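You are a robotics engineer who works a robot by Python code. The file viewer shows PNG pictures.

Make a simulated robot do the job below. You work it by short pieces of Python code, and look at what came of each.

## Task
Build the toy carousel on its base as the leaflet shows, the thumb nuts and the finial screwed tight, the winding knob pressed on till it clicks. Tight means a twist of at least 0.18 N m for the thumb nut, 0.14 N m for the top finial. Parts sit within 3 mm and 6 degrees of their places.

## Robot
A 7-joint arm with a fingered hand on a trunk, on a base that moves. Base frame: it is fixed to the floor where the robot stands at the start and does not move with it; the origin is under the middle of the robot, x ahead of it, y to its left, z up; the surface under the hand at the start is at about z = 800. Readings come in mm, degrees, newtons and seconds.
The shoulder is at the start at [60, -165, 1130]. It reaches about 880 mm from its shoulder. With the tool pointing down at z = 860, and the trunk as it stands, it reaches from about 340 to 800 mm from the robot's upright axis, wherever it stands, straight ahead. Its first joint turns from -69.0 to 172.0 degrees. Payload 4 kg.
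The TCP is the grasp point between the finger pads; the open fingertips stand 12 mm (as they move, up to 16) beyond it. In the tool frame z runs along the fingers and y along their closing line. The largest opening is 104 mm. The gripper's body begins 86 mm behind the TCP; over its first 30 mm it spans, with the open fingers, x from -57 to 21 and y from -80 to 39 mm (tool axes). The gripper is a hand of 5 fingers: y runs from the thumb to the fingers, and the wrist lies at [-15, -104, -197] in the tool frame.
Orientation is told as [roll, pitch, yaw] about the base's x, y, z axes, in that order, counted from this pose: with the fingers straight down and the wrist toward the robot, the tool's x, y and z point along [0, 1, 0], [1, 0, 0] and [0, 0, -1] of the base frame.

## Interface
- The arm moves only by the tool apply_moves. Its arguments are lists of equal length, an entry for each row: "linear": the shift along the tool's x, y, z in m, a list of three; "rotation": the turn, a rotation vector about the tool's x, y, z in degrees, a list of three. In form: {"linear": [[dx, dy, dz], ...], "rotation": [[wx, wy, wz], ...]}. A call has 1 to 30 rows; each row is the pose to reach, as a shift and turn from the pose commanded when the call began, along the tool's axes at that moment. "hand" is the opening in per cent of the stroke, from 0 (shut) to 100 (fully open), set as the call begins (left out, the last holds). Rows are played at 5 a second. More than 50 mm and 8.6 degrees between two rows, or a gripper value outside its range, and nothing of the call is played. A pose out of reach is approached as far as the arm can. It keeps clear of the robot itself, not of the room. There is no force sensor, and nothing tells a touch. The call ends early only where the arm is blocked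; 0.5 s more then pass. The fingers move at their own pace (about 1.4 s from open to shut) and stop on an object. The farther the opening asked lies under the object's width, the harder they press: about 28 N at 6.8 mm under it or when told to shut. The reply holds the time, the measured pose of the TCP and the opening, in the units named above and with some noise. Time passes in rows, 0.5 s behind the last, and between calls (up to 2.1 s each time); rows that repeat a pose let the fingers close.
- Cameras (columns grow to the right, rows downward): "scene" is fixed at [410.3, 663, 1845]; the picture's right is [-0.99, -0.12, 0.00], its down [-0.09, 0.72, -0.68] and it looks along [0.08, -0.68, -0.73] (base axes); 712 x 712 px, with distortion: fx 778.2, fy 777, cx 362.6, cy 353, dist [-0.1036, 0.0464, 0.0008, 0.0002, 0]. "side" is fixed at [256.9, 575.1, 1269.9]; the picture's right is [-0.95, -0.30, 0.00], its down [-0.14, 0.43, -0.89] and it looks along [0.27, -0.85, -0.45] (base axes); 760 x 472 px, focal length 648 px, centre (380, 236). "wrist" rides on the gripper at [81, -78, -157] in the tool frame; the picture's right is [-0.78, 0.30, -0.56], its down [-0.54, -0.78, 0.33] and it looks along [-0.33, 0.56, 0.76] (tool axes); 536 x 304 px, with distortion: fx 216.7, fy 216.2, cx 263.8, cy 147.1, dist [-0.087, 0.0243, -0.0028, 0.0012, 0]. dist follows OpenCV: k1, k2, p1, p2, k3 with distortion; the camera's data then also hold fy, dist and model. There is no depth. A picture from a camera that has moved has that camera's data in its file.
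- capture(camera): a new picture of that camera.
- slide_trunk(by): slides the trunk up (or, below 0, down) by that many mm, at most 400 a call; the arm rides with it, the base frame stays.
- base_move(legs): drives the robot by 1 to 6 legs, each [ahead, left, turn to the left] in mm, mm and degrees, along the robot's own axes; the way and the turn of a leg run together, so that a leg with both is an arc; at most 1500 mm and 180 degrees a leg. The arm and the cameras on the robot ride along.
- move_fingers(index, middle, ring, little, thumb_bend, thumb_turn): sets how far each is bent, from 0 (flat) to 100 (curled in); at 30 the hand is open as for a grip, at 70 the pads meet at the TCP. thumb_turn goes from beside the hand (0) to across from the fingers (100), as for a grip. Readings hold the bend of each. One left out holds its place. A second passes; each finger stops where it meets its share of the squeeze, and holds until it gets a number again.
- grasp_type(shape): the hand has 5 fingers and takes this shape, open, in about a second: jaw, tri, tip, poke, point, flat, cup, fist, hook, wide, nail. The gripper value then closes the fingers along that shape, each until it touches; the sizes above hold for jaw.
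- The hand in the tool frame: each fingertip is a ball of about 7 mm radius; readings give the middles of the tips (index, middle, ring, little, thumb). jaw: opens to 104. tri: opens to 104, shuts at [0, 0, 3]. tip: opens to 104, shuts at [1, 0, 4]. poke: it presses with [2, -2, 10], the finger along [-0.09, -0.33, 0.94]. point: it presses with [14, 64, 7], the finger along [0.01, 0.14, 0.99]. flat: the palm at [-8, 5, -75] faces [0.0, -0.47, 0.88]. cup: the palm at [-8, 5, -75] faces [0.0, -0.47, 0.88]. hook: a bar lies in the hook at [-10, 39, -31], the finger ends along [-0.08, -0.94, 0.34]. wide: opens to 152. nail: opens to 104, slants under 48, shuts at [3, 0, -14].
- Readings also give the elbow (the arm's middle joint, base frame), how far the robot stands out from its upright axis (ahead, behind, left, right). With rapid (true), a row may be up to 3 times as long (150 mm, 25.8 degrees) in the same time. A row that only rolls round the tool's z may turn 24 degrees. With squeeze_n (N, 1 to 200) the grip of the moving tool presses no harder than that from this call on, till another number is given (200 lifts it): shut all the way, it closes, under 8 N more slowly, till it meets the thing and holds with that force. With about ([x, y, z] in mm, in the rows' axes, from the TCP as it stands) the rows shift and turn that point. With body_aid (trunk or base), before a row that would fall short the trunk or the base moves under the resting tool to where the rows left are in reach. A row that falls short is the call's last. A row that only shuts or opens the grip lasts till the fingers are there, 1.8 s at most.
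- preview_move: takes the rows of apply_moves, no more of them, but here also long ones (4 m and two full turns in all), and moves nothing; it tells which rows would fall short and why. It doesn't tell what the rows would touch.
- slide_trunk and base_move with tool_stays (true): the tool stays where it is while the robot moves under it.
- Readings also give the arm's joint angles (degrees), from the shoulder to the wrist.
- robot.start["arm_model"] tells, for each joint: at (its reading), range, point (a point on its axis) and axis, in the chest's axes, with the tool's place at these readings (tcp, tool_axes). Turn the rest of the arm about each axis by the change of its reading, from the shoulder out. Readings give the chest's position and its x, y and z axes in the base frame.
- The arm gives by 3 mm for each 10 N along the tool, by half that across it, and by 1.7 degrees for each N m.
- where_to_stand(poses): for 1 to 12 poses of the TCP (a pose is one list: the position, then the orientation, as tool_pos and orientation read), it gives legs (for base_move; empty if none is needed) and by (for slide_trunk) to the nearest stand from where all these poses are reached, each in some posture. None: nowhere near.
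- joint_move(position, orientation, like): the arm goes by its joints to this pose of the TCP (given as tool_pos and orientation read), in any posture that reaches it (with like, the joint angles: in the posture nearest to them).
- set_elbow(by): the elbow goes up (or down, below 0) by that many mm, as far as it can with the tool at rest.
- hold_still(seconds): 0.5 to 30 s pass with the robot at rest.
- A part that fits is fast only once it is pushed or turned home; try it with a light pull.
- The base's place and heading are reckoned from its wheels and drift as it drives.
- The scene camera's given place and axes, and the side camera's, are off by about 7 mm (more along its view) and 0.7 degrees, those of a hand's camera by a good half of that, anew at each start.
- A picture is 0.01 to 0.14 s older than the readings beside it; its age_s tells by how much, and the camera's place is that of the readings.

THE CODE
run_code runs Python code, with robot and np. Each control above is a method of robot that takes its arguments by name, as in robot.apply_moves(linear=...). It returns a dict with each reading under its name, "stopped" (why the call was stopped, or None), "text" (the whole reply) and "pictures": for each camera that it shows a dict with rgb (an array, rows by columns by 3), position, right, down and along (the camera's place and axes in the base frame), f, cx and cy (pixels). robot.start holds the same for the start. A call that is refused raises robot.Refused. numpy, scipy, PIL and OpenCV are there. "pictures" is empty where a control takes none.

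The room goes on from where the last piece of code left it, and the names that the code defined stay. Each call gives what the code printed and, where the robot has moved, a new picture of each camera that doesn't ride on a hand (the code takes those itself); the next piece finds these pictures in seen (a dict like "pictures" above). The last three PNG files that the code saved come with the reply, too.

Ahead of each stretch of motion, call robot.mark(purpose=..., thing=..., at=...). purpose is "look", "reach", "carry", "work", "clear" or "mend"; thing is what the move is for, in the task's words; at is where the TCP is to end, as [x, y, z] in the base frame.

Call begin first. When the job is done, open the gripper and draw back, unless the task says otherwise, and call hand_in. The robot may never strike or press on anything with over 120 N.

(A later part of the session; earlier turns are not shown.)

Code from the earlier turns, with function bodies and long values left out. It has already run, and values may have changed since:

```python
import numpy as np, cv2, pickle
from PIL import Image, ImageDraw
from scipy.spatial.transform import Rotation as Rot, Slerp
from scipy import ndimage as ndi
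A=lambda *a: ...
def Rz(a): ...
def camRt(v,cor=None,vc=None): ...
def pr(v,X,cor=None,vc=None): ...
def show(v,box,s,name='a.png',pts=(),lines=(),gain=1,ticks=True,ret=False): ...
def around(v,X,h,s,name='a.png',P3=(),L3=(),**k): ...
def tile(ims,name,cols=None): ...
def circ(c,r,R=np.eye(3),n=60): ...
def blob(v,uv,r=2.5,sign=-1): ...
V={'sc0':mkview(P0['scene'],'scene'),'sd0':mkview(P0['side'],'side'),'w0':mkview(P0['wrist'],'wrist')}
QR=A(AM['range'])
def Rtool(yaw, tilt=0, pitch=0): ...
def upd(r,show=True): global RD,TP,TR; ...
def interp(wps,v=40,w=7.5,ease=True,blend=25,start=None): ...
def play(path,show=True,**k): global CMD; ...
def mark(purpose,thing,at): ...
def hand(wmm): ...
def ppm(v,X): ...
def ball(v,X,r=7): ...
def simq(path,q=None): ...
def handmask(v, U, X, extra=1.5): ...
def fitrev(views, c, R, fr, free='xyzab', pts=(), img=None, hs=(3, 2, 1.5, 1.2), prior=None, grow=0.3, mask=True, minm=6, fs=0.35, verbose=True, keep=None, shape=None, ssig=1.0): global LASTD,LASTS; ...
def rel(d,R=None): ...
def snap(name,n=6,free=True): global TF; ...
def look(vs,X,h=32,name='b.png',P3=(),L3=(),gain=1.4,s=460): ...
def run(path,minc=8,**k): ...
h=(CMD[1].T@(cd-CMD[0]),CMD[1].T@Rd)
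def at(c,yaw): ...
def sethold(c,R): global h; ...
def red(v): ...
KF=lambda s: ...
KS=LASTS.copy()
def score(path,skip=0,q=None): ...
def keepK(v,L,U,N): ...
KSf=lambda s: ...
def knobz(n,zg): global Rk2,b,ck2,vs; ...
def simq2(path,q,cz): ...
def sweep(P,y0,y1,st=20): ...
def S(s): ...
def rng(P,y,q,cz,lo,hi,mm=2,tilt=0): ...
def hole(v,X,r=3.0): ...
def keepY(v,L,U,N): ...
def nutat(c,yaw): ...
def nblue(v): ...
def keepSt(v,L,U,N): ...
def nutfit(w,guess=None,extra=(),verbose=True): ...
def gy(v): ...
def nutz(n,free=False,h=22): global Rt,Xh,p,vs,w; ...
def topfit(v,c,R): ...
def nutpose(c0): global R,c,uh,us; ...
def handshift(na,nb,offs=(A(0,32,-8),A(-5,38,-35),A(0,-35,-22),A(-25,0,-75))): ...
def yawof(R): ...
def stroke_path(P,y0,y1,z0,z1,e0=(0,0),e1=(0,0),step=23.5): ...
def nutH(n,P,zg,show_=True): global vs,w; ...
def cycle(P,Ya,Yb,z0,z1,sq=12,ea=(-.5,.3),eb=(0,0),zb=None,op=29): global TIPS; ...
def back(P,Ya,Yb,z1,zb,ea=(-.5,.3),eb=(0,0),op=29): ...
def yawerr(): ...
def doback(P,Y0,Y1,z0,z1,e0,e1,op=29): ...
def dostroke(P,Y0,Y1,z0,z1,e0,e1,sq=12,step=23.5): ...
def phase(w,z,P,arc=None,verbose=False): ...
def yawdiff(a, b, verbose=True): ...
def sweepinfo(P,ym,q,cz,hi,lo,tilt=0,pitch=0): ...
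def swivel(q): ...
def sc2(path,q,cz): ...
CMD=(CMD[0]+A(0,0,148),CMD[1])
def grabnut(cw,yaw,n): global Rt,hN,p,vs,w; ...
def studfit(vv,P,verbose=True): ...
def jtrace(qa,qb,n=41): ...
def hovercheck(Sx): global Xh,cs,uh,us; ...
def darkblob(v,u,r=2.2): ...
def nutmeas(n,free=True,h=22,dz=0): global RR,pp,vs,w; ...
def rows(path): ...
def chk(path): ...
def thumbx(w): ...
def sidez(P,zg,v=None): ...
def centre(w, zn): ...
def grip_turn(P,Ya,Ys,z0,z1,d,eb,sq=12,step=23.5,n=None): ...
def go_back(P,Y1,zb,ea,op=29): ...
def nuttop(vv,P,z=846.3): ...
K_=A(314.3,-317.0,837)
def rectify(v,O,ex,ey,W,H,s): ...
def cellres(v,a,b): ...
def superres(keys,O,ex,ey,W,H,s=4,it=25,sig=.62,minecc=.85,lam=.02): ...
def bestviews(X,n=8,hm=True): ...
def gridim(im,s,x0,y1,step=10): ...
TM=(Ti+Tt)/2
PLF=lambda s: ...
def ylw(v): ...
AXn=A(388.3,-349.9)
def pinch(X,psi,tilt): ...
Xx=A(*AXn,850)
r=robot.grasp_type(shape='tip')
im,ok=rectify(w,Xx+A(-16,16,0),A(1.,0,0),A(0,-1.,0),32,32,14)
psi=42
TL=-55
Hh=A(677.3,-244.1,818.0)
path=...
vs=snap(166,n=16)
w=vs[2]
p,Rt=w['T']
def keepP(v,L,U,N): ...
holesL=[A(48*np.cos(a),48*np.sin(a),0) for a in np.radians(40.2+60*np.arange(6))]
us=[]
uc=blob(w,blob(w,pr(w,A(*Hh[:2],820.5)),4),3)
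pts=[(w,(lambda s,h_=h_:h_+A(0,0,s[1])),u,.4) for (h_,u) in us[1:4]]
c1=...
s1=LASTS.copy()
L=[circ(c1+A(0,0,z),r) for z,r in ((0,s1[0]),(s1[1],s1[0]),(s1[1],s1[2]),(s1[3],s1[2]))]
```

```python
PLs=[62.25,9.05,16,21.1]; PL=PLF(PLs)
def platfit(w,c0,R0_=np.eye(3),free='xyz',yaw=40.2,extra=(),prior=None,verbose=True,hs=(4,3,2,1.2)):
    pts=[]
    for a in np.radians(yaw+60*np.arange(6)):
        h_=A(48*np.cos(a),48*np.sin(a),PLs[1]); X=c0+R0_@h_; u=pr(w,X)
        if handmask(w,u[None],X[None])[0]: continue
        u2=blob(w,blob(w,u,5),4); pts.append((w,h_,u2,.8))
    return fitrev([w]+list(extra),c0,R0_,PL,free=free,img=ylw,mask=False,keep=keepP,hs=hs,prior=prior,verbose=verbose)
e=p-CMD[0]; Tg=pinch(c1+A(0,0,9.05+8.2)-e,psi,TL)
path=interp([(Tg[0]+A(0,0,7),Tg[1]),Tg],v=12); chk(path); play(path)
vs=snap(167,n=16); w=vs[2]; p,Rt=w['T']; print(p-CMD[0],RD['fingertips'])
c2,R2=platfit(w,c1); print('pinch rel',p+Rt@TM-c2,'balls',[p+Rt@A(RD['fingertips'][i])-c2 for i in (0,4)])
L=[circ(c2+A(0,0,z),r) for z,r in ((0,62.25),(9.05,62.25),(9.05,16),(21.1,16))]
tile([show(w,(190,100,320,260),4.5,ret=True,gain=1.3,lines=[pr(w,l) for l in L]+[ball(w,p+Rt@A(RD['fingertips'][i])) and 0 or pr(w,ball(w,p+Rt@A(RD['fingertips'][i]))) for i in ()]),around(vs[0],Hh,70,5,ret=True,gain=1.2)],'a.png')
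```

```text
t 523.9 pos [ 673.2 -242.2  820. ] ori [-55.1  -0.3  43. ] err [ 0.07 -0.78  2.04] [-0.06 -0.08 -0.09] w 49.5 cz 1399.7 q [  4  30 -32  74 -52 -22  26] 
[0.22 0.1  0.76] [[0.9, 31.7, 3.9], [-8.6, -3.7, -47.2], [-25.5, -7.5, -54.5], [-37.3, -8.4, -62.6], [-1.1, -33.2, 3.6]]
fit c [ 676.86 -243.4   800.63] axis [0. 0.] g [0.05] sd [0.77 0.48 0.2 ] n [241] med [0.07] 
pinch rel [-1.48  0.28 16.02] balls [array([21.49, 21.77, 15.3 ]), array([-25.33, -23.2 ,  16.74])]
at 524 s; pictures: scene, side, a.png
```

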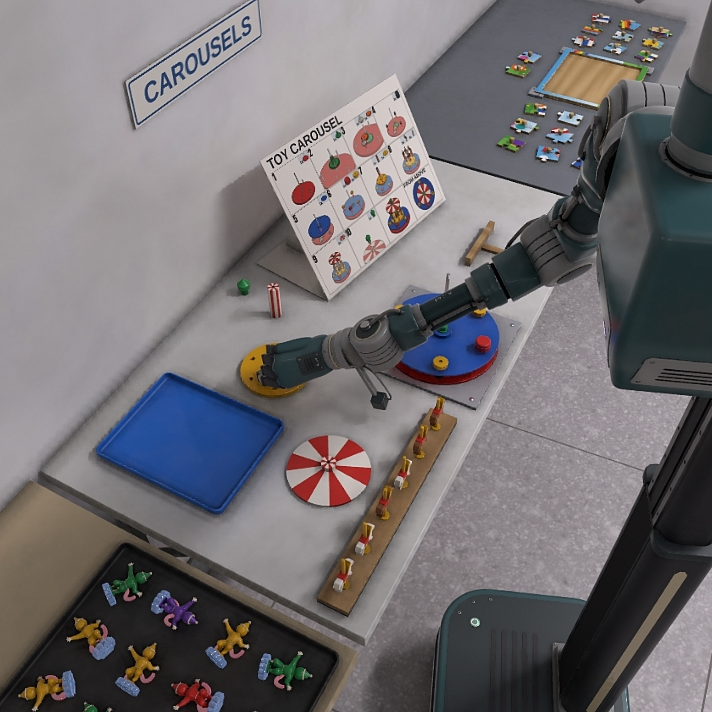

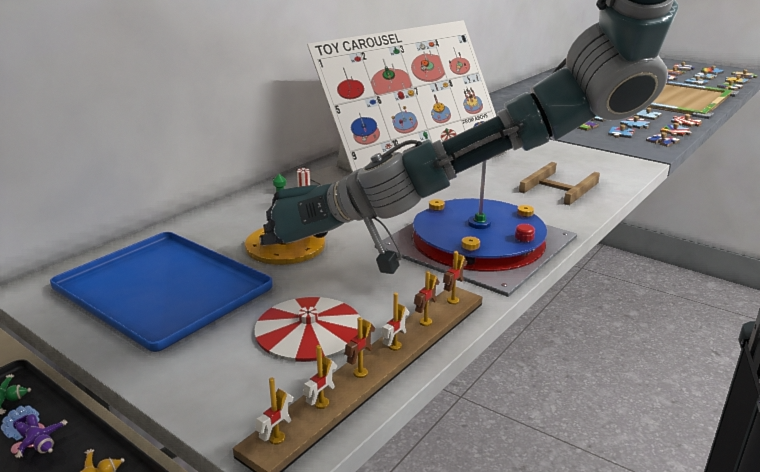

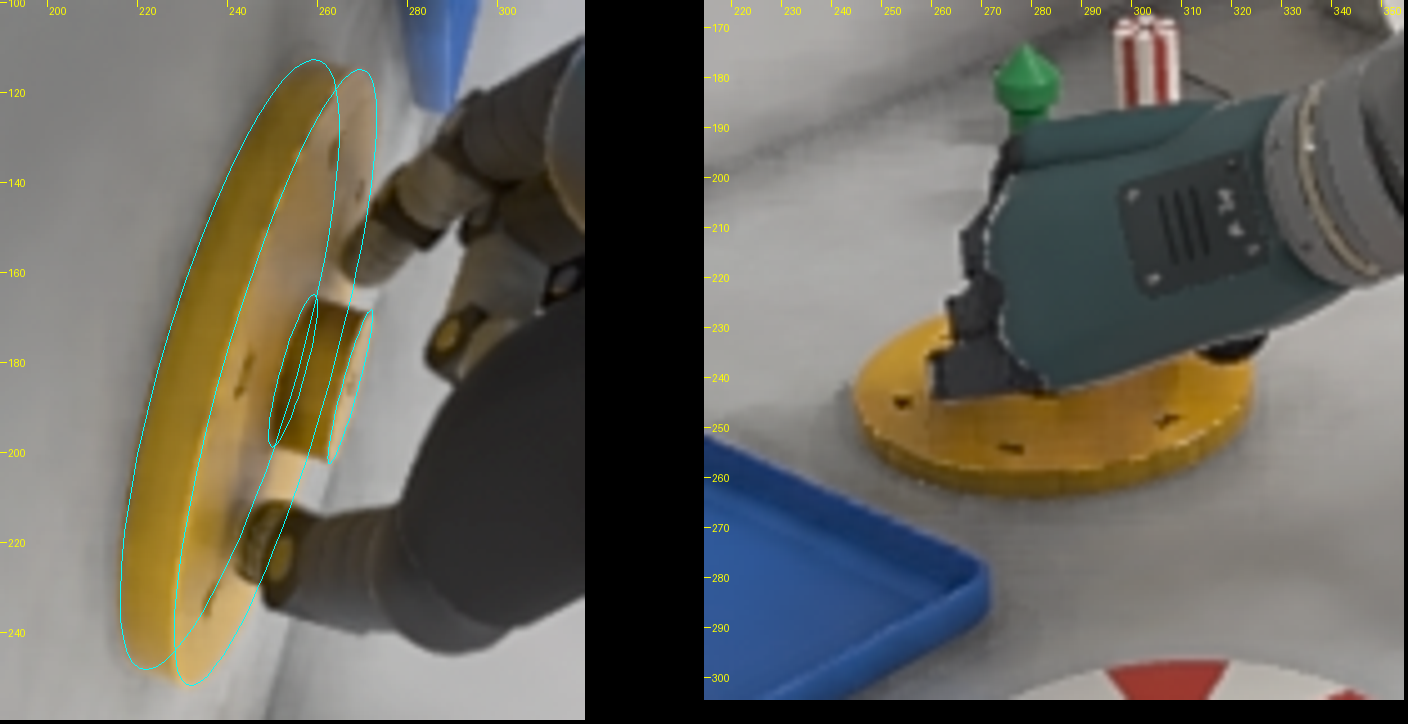

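```python
play([rel((1.5,-.3,1.0))])
play([CMD],hand=0,squeeze_n=12)
vs=snap(168,n=12); w=vs[2]; p,Rt=w['T']; print(p-CMD[0],RD['fingertips']); c3,R3=platfit(w,c2); print('pinch rel',p+Rt@TM-c3)
mark('carry','platform',pinch(A(*AXn,858),100,TL)[0])
play([rel((0,0,3)),rel((0,0,9)),rel((0,0,20))])
vs=snap(169,n=12); w=vs[2]; p,Rt=w['T']; print(p-CMD[0],RD['fingertips']); c4,R4=platfit(w,c3+A(0,0,19.5),free='xyzab',prior=(2,2,3,5,5)); print('pinch rel',p+Rt@TM-c4)
c5,R5=platfit(w,c4,R4,free='xyzab',extra=vs[:2],prior=(2,2,3,5,5))
L=[circ(c4+R4@A(0,0,z),r,R4) for z,r in ((0,62.25),(9.05,62.25),(9.05,16),(21.1,16))]
tile([show(w,(190,100,320,260),4.5,ret=True,gain=1.3,lines=[pr(w,l) for l in L]),around(vs[0],Hh,70,5,ret=True,gain=1.2,L3=L[:2])],'a.png')
```

```text
t 524.6 pos [ 675.7 -242.   818.7] ori [-55.   -0.2  42.9] err [ 1.07 -0.28 -0.26] [-0.05  0.06 -0.19] w 50.1 cz 1399.6 q [  4  30 -32  74 -52 -22  26] 
t 525.7 pos [ 675.9 -241.5  819. ] ori [-55.1  -0.4  43. ] err [1.27 0.22 0.04] [ 0.01 -0.15 -0.09] w 26.0 cz 1399.6 q [  4  30 -32  74 -52 -22  26] 
[0.42 0.2  0.33] [[-0.3, 21.1, 4.9], [-8.6, -3.7, -47.2], [-25.5, -7.5, -54.5], [-37.3, -8.4, -62.6], [-0.6, -23.6, 2.8]]
fit c [ 677.08 -243.6   800.49] axis [0. 0.] g [0.14] sd [0.54 0.31 0.14] n [258] med [0.06] 
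pinch rel [-0.    0.29 16.72]
t 526.8 pos [ 676.3 -240.6  840.7] ori [-54.8  -0.4  43.1] err [1.67 1.12 1.74] [0.23 0.05 0.01] w 23.5 cz 1399.6 q [  4  33 -34  79 -45 -25  22] 
[0.41 0.33 1.06] [[0.2, 17.4, 4.2], [-9.1, -4.4, -53.7], [-24.4, -7.4, -61.6], [-35.9, -7.1, -67.1], [0.7, -21.5, 3.5]]
fit c [ 675.4  -244.24  820.84] axis [-1.2 -0.7] g [-0.04] sd [0.68 0.36 0.25 0.11 0.23] n [171] med [0.08] 
pinch rel [ 1.67  1.06 17.1 ]
fit c [ 675.36 -244.28  820.84] axis [-1.2  -0.69] g [-0.05 -0.05 -0.02] sd [0.15 0.13 0.09 0.09 0.13] n [170, 110, 105] med [0.08, 0.07, 0.04]
at 527 s; pictures: scene, side, a.png
```

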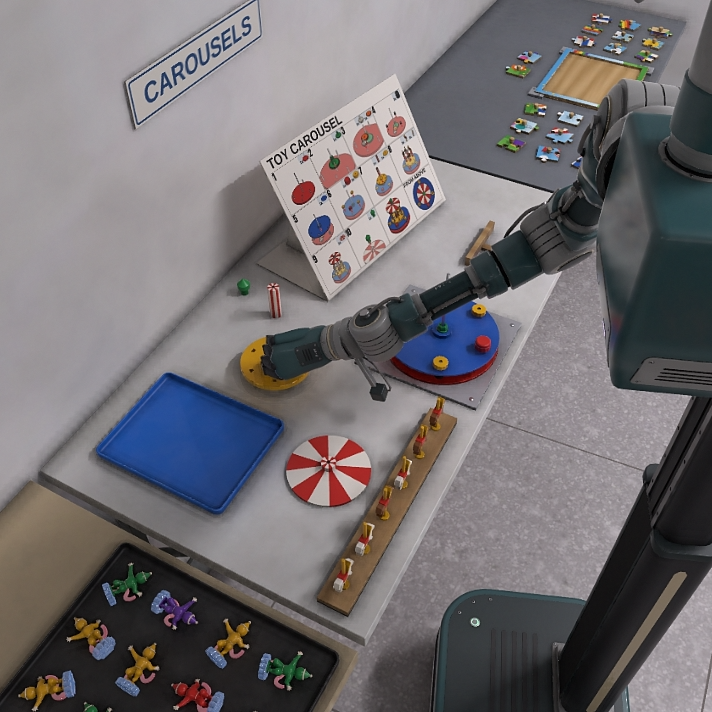

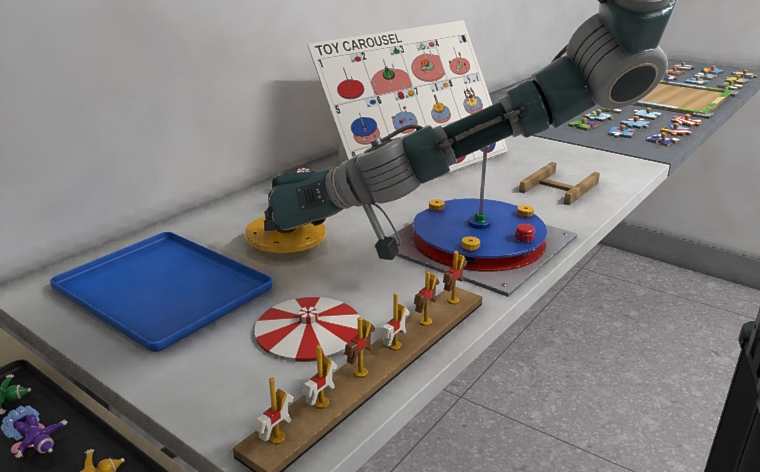

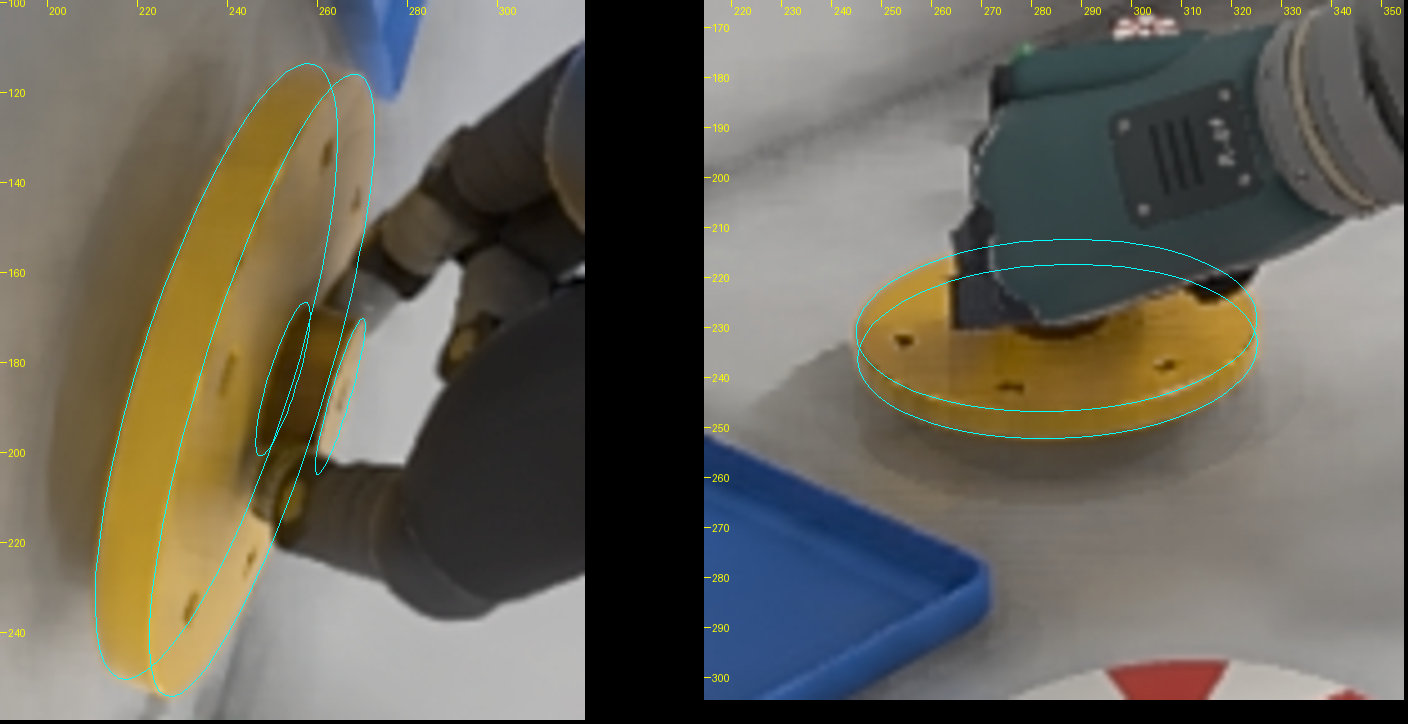

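```python
def holeyaw(vv,c,R,y0):
    out=[]
    for v in vv:
        for a in y0+60*np.arange(6):
            h_=A(48*np.cos(np.radians(a)),48*np.sin(np.radians(a)),PLs[1]); X=c+R@h_; u=pr(v,X)
            if handmask(v,u[None],X[None],extra=3)[0]: continue
            k=3.5*ppm(v,X)+1; u2=blob(v,blob(v,u,k+1.5),k); t=pr(v,c+R@Rz(1)@h_)-u
            g=v['rgb'].astype(float); px=g[int(round(u2[1])),int(round(u2[0]))]
            if np.linalg.norm(u2-u)<7 and np.linalg.norm(t)>.3: out.append(((u2-u)@t/(t@t),np.linalg.norm(t),abs(np.cross(u2-u,t))/np.linalg.norm(t)))
    o=A(out); o=o[o[:,2]<1.2]; print('  holes',np.round(o[:,0],1)); return y0+float(np.median(o[:,0]))
yP=holeyaw(vs,c5,R5,40.2); print(yP)
e=p-CMD[0]; sethold(c5-e,R5@Rz(yP))
AXt=A(388.3,-349.9,973)
Y1=68.0
path=interp([at(c5-e+A(-10,0,45),yP),at(A(540,-295,985),(yP+Y1)/2),at(AXt+A(25,8,36),Y1),at(AXt+A(0,0,30),Y1),at(AXt+A(0,0,12),Y1)],v=38,w=6)
print(S(score(path))); print(min(np.linalg.norm((p_+R_@h[0]-AXt)[:2])-65 if (p_+R_@h[0])[2]<982 else 99 for p_,R_ in path))
q=simq(path)[-1][0]; print(S(score([at(A(*AXn,z),Y1) for z in (960,920,880,850)]+[at(A(*AXn,845),Y1+a) for a in (10,20,30,45,60)],q=q)))
run(path)
vs=snap(170,n=16); w=vs[2]; p,Rt=w['T']; print(p-CMD[0],RD['fingertips'])
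c6,R6=platfit(w,p+Rt@h[0],np.eye(3),free='xyzab',extra=vs[:2],prior=(3,3,3,5,5))
L=[circ(c6+R6@A(0,0,z),r,R6) for z,r in ((0,62.25),(9.05,62.25),(9.05,16),(21.1,16))]+[circ(AXt-A(0,0,d),3) for d in (0,20,40)]
tile([show(w,(150,100,320,270),4,ret=True,gain=1.3,lines=[pr(w,l) for l in L]),around(vs[0],AXt,60,5.6,ret=True,gain=1.2,L3=L)],'a.png')
```

```text
holes [-1.9 -1.3 -1.9  0.3]
38.634825188907705
{'e': 0.02, 'm': 12.6, 'M': [13, 34, 100, 21, 69, 44, 78], 'ax': 17, 'horse': 69, 'leaf': 173, 'dq': 34, 'fa': 121, 'n': 12, 'q': [-53, 108, -44, 116, -95, -68, 94], 'ez': 1466}
99
{'e': 0.02, 'm': 3.5, 'M': [11, 45, 4, 31, 3, 40, 43], 'ax': -10, 'horse': 143, 'leaf': 206, 'dq': 52, 'fa': 183, 'n': 9, 'q': [52, 66, -143, 60, -159, -75, 121], 'ez': 1420}
end q [-53 108 -44 116 -95 -68  94] min margins [ 13  34 100  21  69  44  78] elbow-axle 223 elbow end [ 269.21 -454.69 1442.67] err 0.0 {'leaf': 173, 'axle': 17, 'horse': 69}
t 530.0 pos [ 388.2 -349.1 1004.7] ori [-54.5   1.1  72.1] err [ 1.37 -1.95  0.56] [ 0.02  0.19 -0.36] w 23.4 cz 1401.7 q [-46 106 -49 117 -96 -65  93] 
[ 0.57 -0.31  0.36] [[0.0, 16.9, 4.7], [-9.0, -3.0, -59.3], [-24.7, -5.5, -65.0], [-36.6, -5.5, -69.9], [0.3, -21.7, 2.5]]
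fit c [ 389.03 -350.72  985.33] axis [1.11 1.68] g [ 0.24 -0.1   0.13] sd [0.13 0.1  0.07 0.08 0.1 ] n [203, 127, 134] med [0.08, 0.21, 0.13]
at 530 s; pictures: scene, side, a.png
```

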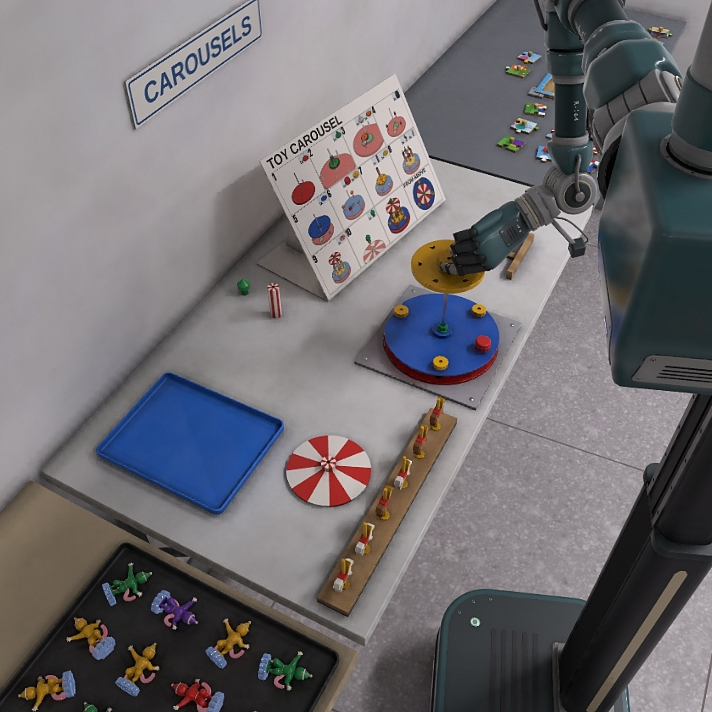

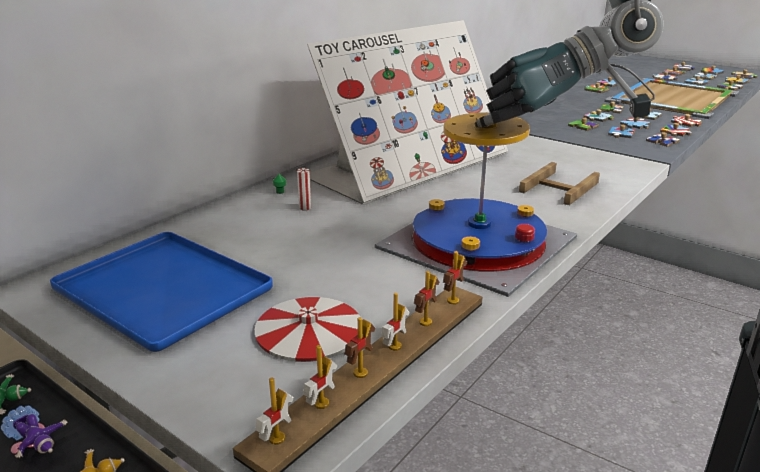

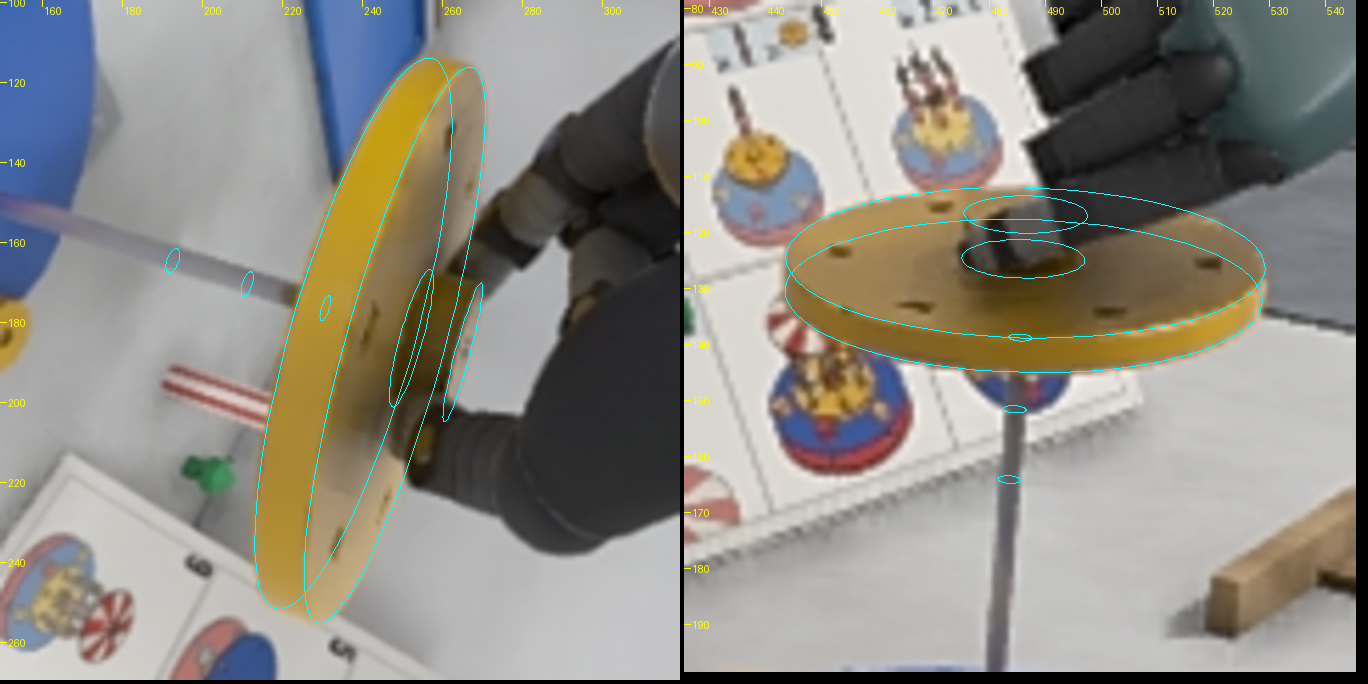

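```python
import inspect
sd,sc_,w=VS=[V['sd170'],V['sc170'],V['w170']]
print(c6,R6,AXt,AXn, h)
print({k:(type(v).__name__) for k,v in w.items()})
L=[np.array([[AXt[0],AXt[1],z] for z in (850,973)])]
ims=[]
for v in VS:
    X=A(388,-350,975); hh=int(75*ppm(v,X))+1
    ims.append(around(v,X,hh,600/(2*hh),ret=True,gain=1.3))
tile(ims,'a.png')
Image.fromarray(w['rgb']).resize((1608,912),Image.LANCZOS).save('b.png')
Image.fromarray(sd['rgb']).resize((1520,944),Image.LANCZOS).save('c.png')
```

```text
[ 389.03 -350.72  985.33] [[ 1.   -0.    0.02]
 [-0.    1.    0.03]
 [-0.02 -0.03  1.  ]] [ 388.3 -349.9  973. ] [ 388.3 -349.9] (array([14.36, -1.83, 12.9 ]), array([[-0.06,  0.58, -0.82],
       [ 1.  ,  0.08, -0.02],
       [ 0.05, -0.81, -0.58]]))
{'cam': 'str', 'rgb': 'ndarray', 'K': 'ndarray', 'd': 'ndarray', 'R': 'ndarray', 't': 'ndarray', 'raw': 'tuple', 'T': 'tuple', 'cmd': 'tuple', 'tips': 'ndarray'}
at 530 s; pictures: a.png, b.png, c.png
```

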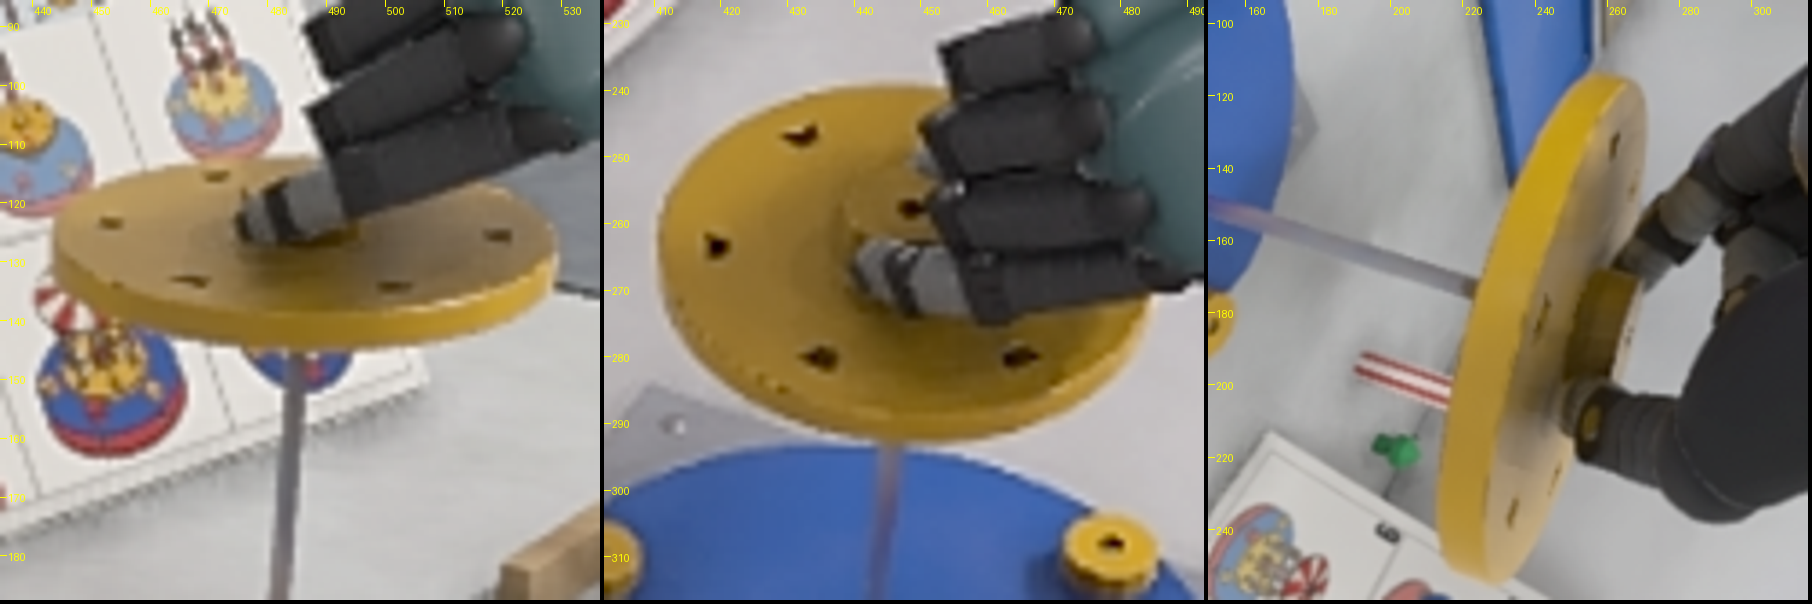

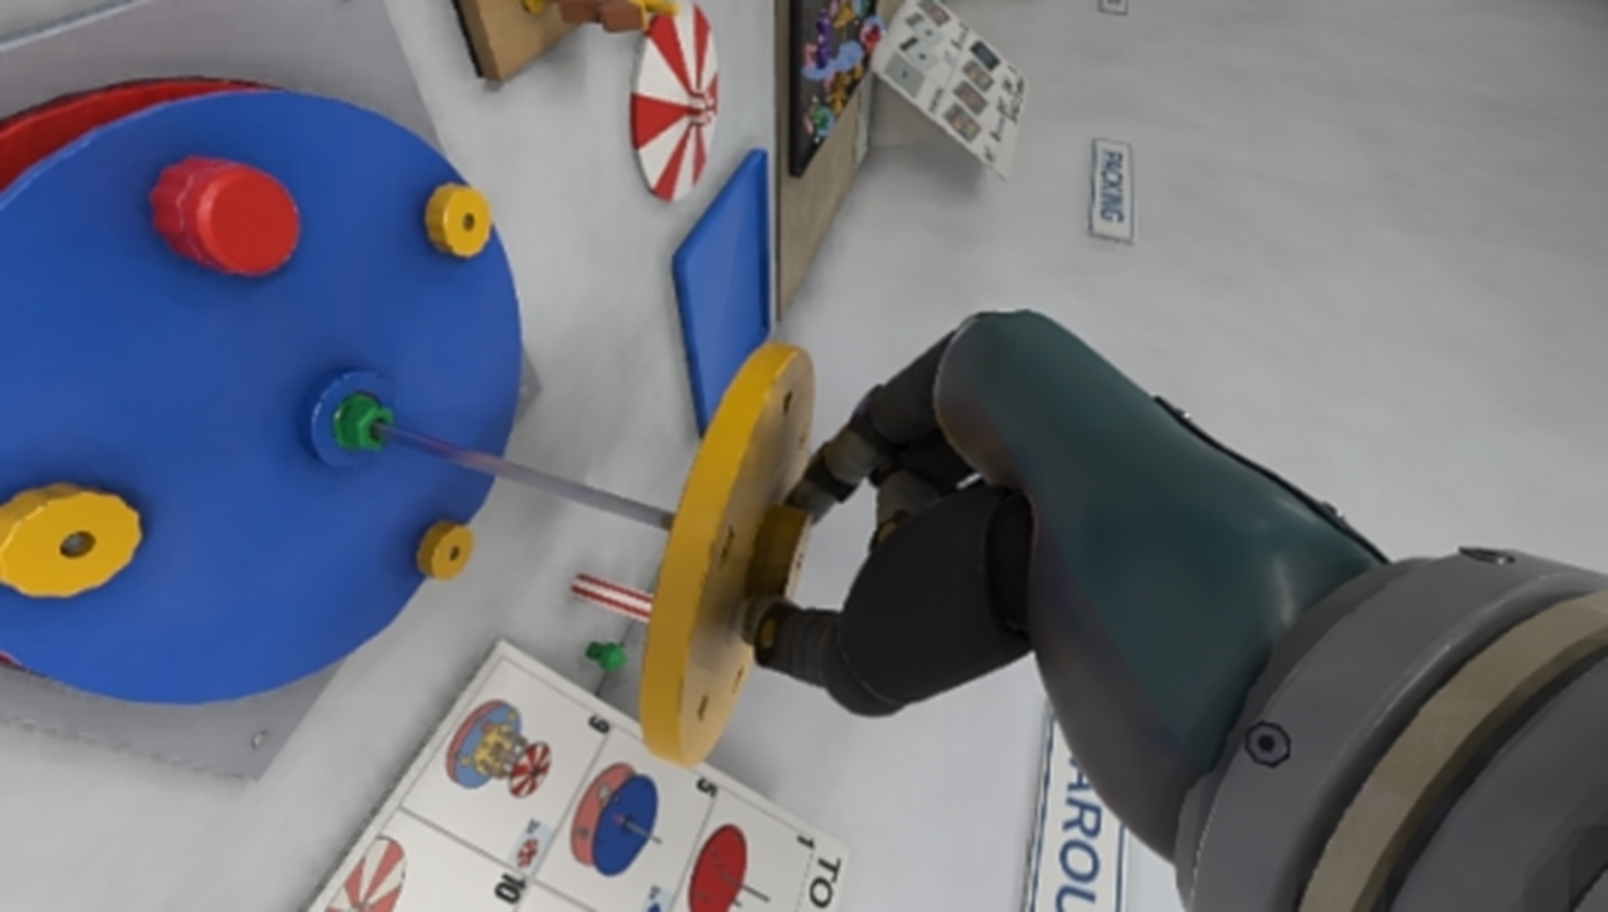

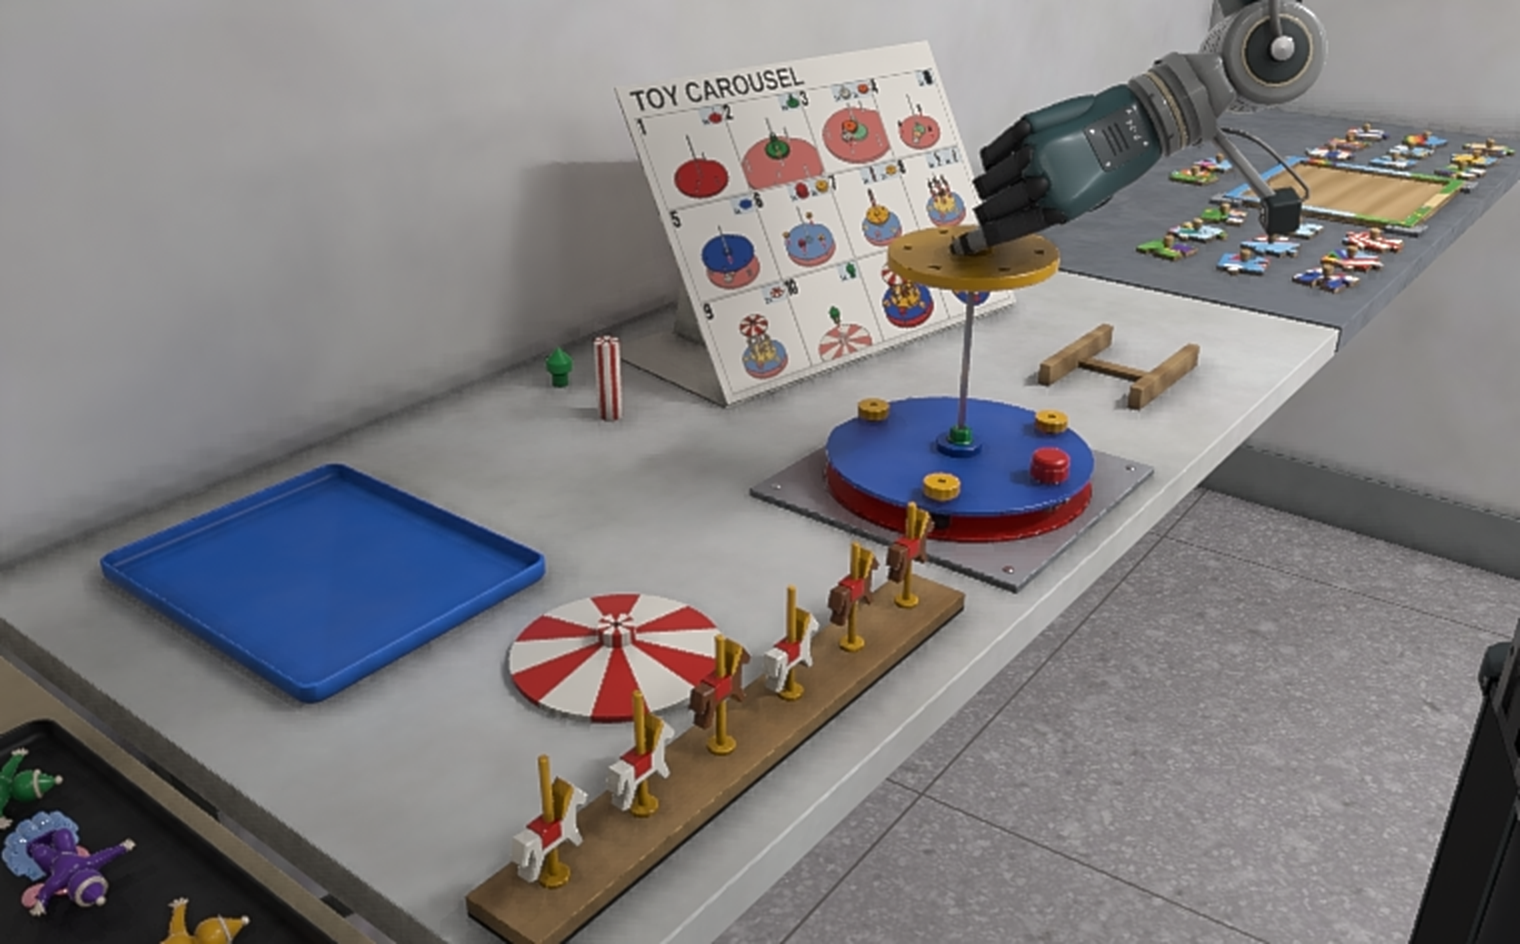

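```python
from scipy.ndimage import map_coordinates
def axprof(v,P,zs,W=7,s=10):
    Rc,t=camRt(v); d=A(P[0],P[1],0)-A(t[0],t[1],0); d/=np.linalg.norm(d); e=A(-d[1],d[0],0)
    xs=np.arange(-W,W+.01,1/s)
    X=A(P[0],P[1],0)+xs[None,:,None]*e+np.asarray(zs)[:,None,None]*A(0,0,1)
    U=pr(v,X.reshape(-1,3)).reshape(len(zs),len(xs),2)
    im=np.stack([map_coordinates(v['rgb'][...,k].astype(float),[U[...,1],U[...,0]],order=3) for k in range(3)],-1)
    return im,xs,e
ims=[]
for v in VS:
    zs=np.arange(975,850,-.25); im,xs,e=axprof(v,AXt,zs,W=12)
    I=Image.fromarray(np.clip(im*1.3,0,255).astype(np.uint8)); D=ImageDraw.Draw(I)
    for x in (-3,0,3): 
        for y in range(0,I.height,20): D.line([(x+12)*10,y,(x+12)*10,y+3],fill=(255,0,0))
    for z in range(970,850,-10): D.text((2,(975-z)*4),str(z),fill=(255,255,0))
    ims.append(I); print(v['cam'],np.round(e,2))
tile(ims,'a.png')
```

```text
side [0.99 0.14 0.  ]
scene [ 1.   -0.02  0.  ]
wrist [-0.1   0.99  0.  ]
at 530 s; pictures: a.png
```

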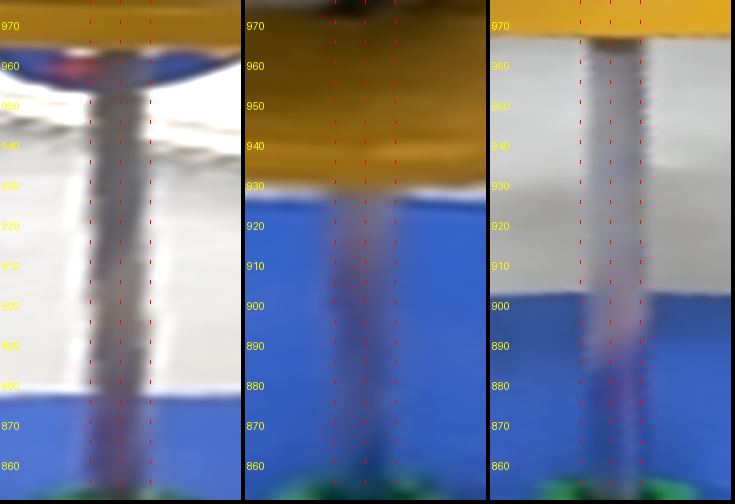

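```python
def axoff(v,P,z0,z1,W=7,ch=None):
    zs=np.arange(z0,z1,.5); im,xs,e=axprof(v,P,zs,W=W)
    p=im.mean(0); g=p.mean(-1) if ch is None else ch(p)
    from scipy.ndimage import gaussian_filter1d as gf
    dg=np.abs(gf(g,3,order=1)); i0=len(xs)//2
    l=np.argmax(dg*((xs<-1.2)&(xs>-5.5))); r=np.argmax(dg*((xs>1.2)&(xs<5.5)))
    return (xs[l]+xs[r])/2,xs[r]-xs[l]
for z in (885,900,915,930,942): print('side',z,np.round(axoff(sd,AXt,z,z+12),2))
for z in (905,935,945,955): print('wrist',z,np.round(axoff(w,AXt,z,z+10),2))
for z in (880,895,910): print('scene',z,np.round(axoff(sc_,AXt,z,z+14,ch=lambda p:p[:,2]-p[:,0]),2))
for vv,fr in (([w],'xyzab'),([sd],'xz'),([sc_],'xy'),([w,sd],'xyzab'),([w,sd,sc_],'xyzab')):
    c,R=fitrev(vv,c6,R6,PL,free=fr,img=ylw,mask=False,keep=keepP,hs=(2,1.5,1.2,1))[:2]
```

```text
side 885 [-0.05  5.7 ]
side 900 [-0.3  5.8]
side 915 [-0.35  5.3 ]
side 930 [-0.15  5.3 ]
side 942 [-0.3  5.8]
wrist 905 [0.8 5.6]
wrist 935 [0.7 5.8]
wrist 945 [0.7 5.6]
wrist 955 [0.65 5.7 ]
scene 880 [-0.3  5.8]
scene 895 [-0.4  6.2]
scene 910 [-0.25  6.1 ]
fit c [ 388.21 -350.77  985.65] axis [0.87 1.63] g [-0.05] sd [0.74 0.11 0.26 0.1  0.2 ] n [202] med [0.03] 
fit c [ 389.08 -350.72  985.41] axis [1.11 1.68] g [-0.09] sd [0.2  0.13] n [128] med [0.23] 
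fit c [ 389.   -350.61  985.33] axis [1.11 1.68] g [0.13] sd [0.17 0.2 ] n [134] med [0.05] 
fit c [ 389.04 -350.73  985.35] axis [1.1  1.65] g [ 0.25 -0.09] sd [0.19 0.1  0.08 0.08 0.11] n [203, 127] med [0.03, 0.23] 
fit c [ 389.03 -350.72  985.33] axis [1.12 1.67] g [ 0.25 -0.1   0.13] sd [0.13 0.1  0.07 0.08 0.1 ] n [203, 127, 134] med [0.03, 0.23, 0.04]
at 530 s; pictures: none, as the robot has not moved
```

```python
AXt=A(387.97,-349.25,973); AXn=AXt[:2].copy()
yh=holeyaw([sd,sc_,w],c6,R6,68); print('yaw',yh)
print(np.round(h[1].T@CMD[1].T,3), np.round(Rot.from_matrix(CMD[1]@h[1]).as_euler('xyz',degrees=True),2), CMD[0]+CMD[1]@h[0])
sethold(c6,R6@Rz(yh))
for yaw in (68,):
    p=interp([at(A(*AXn,975),yaw),at(A(*AXn,967),yaw)],v=8,w=3)
    print(score(p)); 
    p=interp([at(A(*AXn,975),yaw),at(A(*AXn,842),yaw)],v=20,w=3)
    print(score(p))
print(QR.T, RD['joint angles'], RD['trunk travel left (down, up)'])
```

```text
holes [-1.3 -2.5 -0.8 -1.3 -1.2 -1.  -1.7 -0.4]
yaw 66.77365340032155
[[ 0.38  0.93  0.  ]
 [-0.93  0.38 -0.  ]
 [-0.    0.    1.  ]] [-0.  0. 68.] [ 388.3 -349.9  985. ]
{'e': 0.03, 'm': 18.8, 'M': array([19, 42, 99, 29, 62, 51, 75]), 'ax': -1, 'horse': 185, 'leaf': 285, 'dq': 2, 'fa': 234, 'n': 4, 'q': array([ -47,  101,  -45,  112, -102,  -62,   97]), 'ez': 1441}
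{'e': 0.01, 'm': 18.7, 'M': array([ 19,  43, 100,  30,  36,  51,  62]), 'ax': -8, 'horse': 144, 'leaf': 233, 'dq': 5, 'fa': 191, 'n': 9, 'q': array([ -36,   71,  -40,   88, -128,  -45,  110]), 'ez': 1437}
[[ -66.  -23. -147.    2. -164. -115. -172.]
 [ 170.  147.  147.  144.  164.  115.  172.]] [-46.2, 106.0, -48.7, 116.9, -96.1, -64.6, 93.3] [-895.0, 15.0]
at 530 s; pictures: none, as the robot has not moved
```

```python
mark('carry','platform',at(A(*AXn,842),68)[0])
p=interp([at(A(*AXn,979),68),at(A(*AXn,967),68)],v=6,w=2); chk(p); play(p)
VS=snap(171); sd,sc_,w=VS
c7,R7=fitrev(VS,A(*AXn,967),np.eye(3),PL,free='xyzab',img=ylw,mask=False,keep=keepP,hs=(4,3,2,1.2))[:2]
def axall(VS,P,zt):
    sd,sc_,w=VS
    o=[np.median([axoff(sd,P,z,z+12)[0] for z in np.arange(880,zt-32,8)]),np.median([axoff(w,P,z,z+8)[0] for z in np.arange(905,zt-20,6)])]
    E=A([axprof(v,P,[900])[2][:2] for v in (sd,w)]); return A(P[:2])+np.linalg.solve(E,o)
print('axle',axall(VS,AXt,967))
look(VS,A(*AXn,975),h=70,s=560)
```

```text
t 531.3 pos [ 387.5 -347.   986. ] ori [-55.2  -0.8  73.3] err [ 2.16 -0.72  0.15] [-0.06  0.06 -0.38] w 23.4 cz 1401.7 q [ -47  101  -46  112 -101  -62   96] 
fit c [ 388.53 -349.    966.41] axis [0.24 0.14] g [-0.03  0.14  0.42] sd [0.13 0.1  0.07 0.08 0.1 ] n [127, 131, 207] med [0.19, 0.17, 0.15] 
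axle [ 388.03 -349.7 ]
at 531 s; pictures: scene, side, b.png
```

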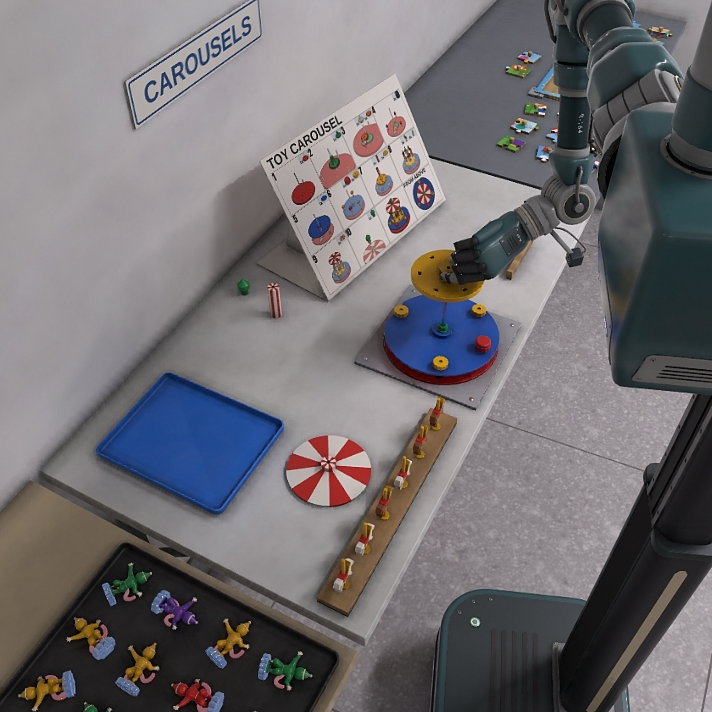

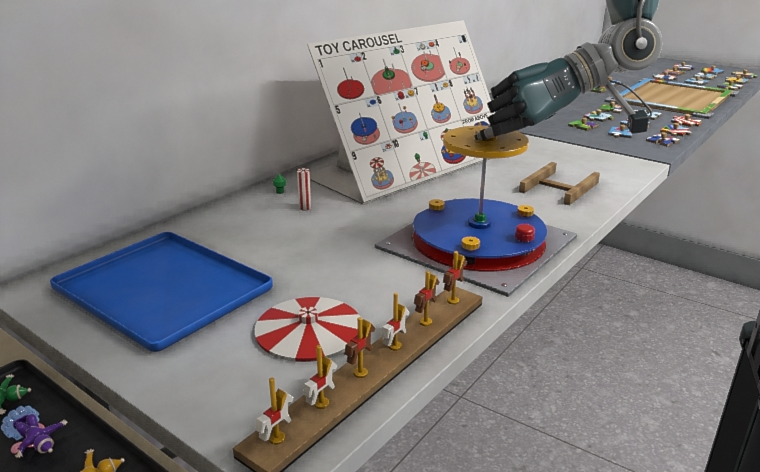

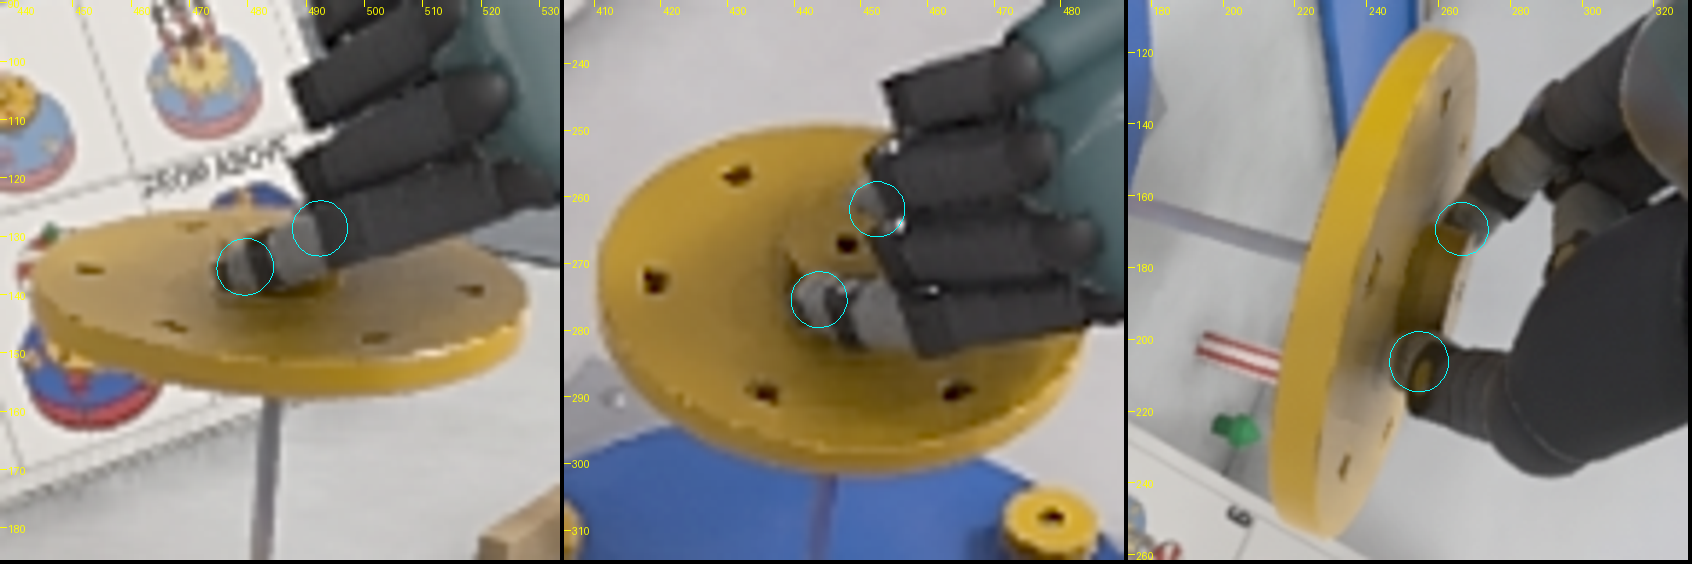

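```python
p=[rel((-.5,-.7,-.4)),rel((-.5,-.7,-1.3))]; play(p)
VS=snap(172); sd,sc_,w=VS
c7,R7=fitrev(VS,A(*AXn,965),np.eye(3),PL,free='xyzab',img=ylw,mask=False,keep=keepP,hs=(3,2,1.2,1))[:2]
ax=axall(VS,AXt,965); print('axle',ax,'off',c7[:2]+9*R7[:2,2]-ax)
```

```text
t 531.9 pos [ 385.5 -348.3  983.3] ori [-55.2  -0.8  73.3] err [ 0.66 -1.32 -1.25] [-0.06  0.06 -0.38] w 23.4 cz 1401.7 q [ -47  100  -46  112 -102  -62   96] 
fit c [ 387.57 -349.65  964.74] axis [0.27 0.17] g [-0.03  0.14  0.44] sd [0.14 0.1  0.07 0.08 0.1 ] n [125, 131, 204] med [0.22, 0.21, 0.2] 
axle [ 388.01 -349.5 ] off [-0.4  -0.13]
at 532 s; pictures: scene, side
```

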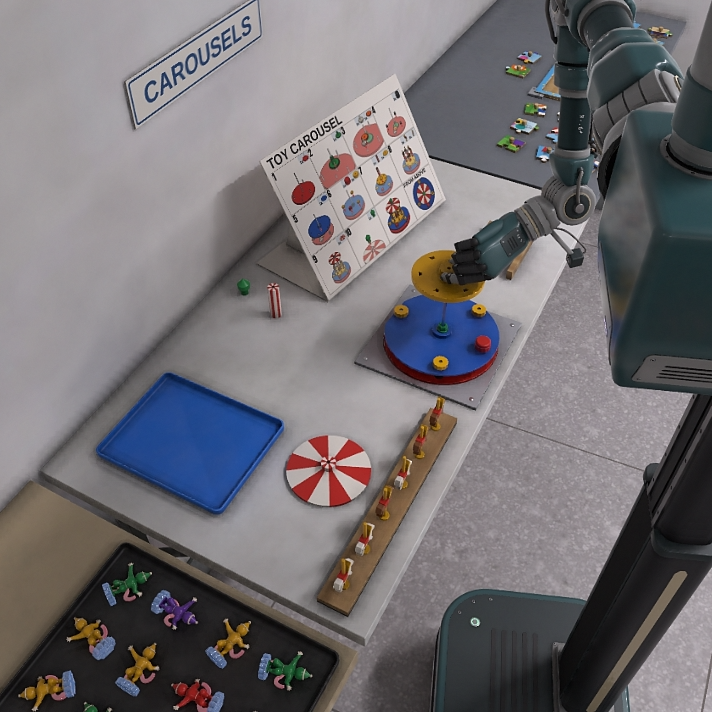

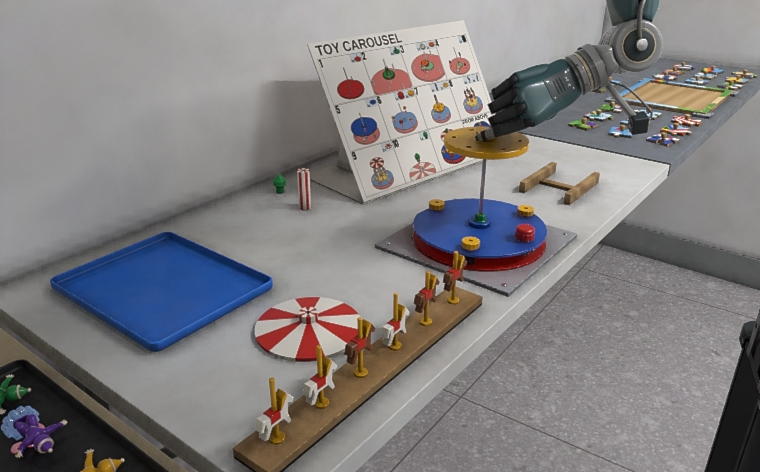

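```python
p=[rel((.3,.1,-.6)),rel((.3,.1,-1.8)),rel((.3,.1,-3.2))]; play(p)
VS=snap(173); sd,sc_,w=VS
c7,R7=fitrev(VS,A(*AXn,962),np.eye(3),PL,free='xyzab',img=ylw,mask=False,keep=keepP,hs=(3,2,1.2,1))[:2]
ax=axall(VS,AXt,962); print('axle',ax,'off',c7[:2]+9*R7[:2,2]-ax, 'pred',CMD[0]+CMD[1]@h[0])
```

```text
t 532.8 pos [ 386.  -347.1  981. ] ori [-55.2  -0.8  73.3] err [ 0.86 -0.22 -0.35] [-0.06  0.06 -0.38] w 23.3 cz 1401.7 q [ -47  100  -46  112 -102  -62   96] 
fit c [ 387.14 -350.02  962.18] axis [0.5  0.71] g [0.05 0.22 0.16] sd [0.13 0.11 0.08 0.09 0.1 ] n [115, 131, 196] med [0.24, 0.03, 0.03] 
axle [ 388.03 -349.7 ] off [-0.82 -0.22] pred [ 387.77 -349.85  962.5 ]
at 533 s; pictures: scene, side
```

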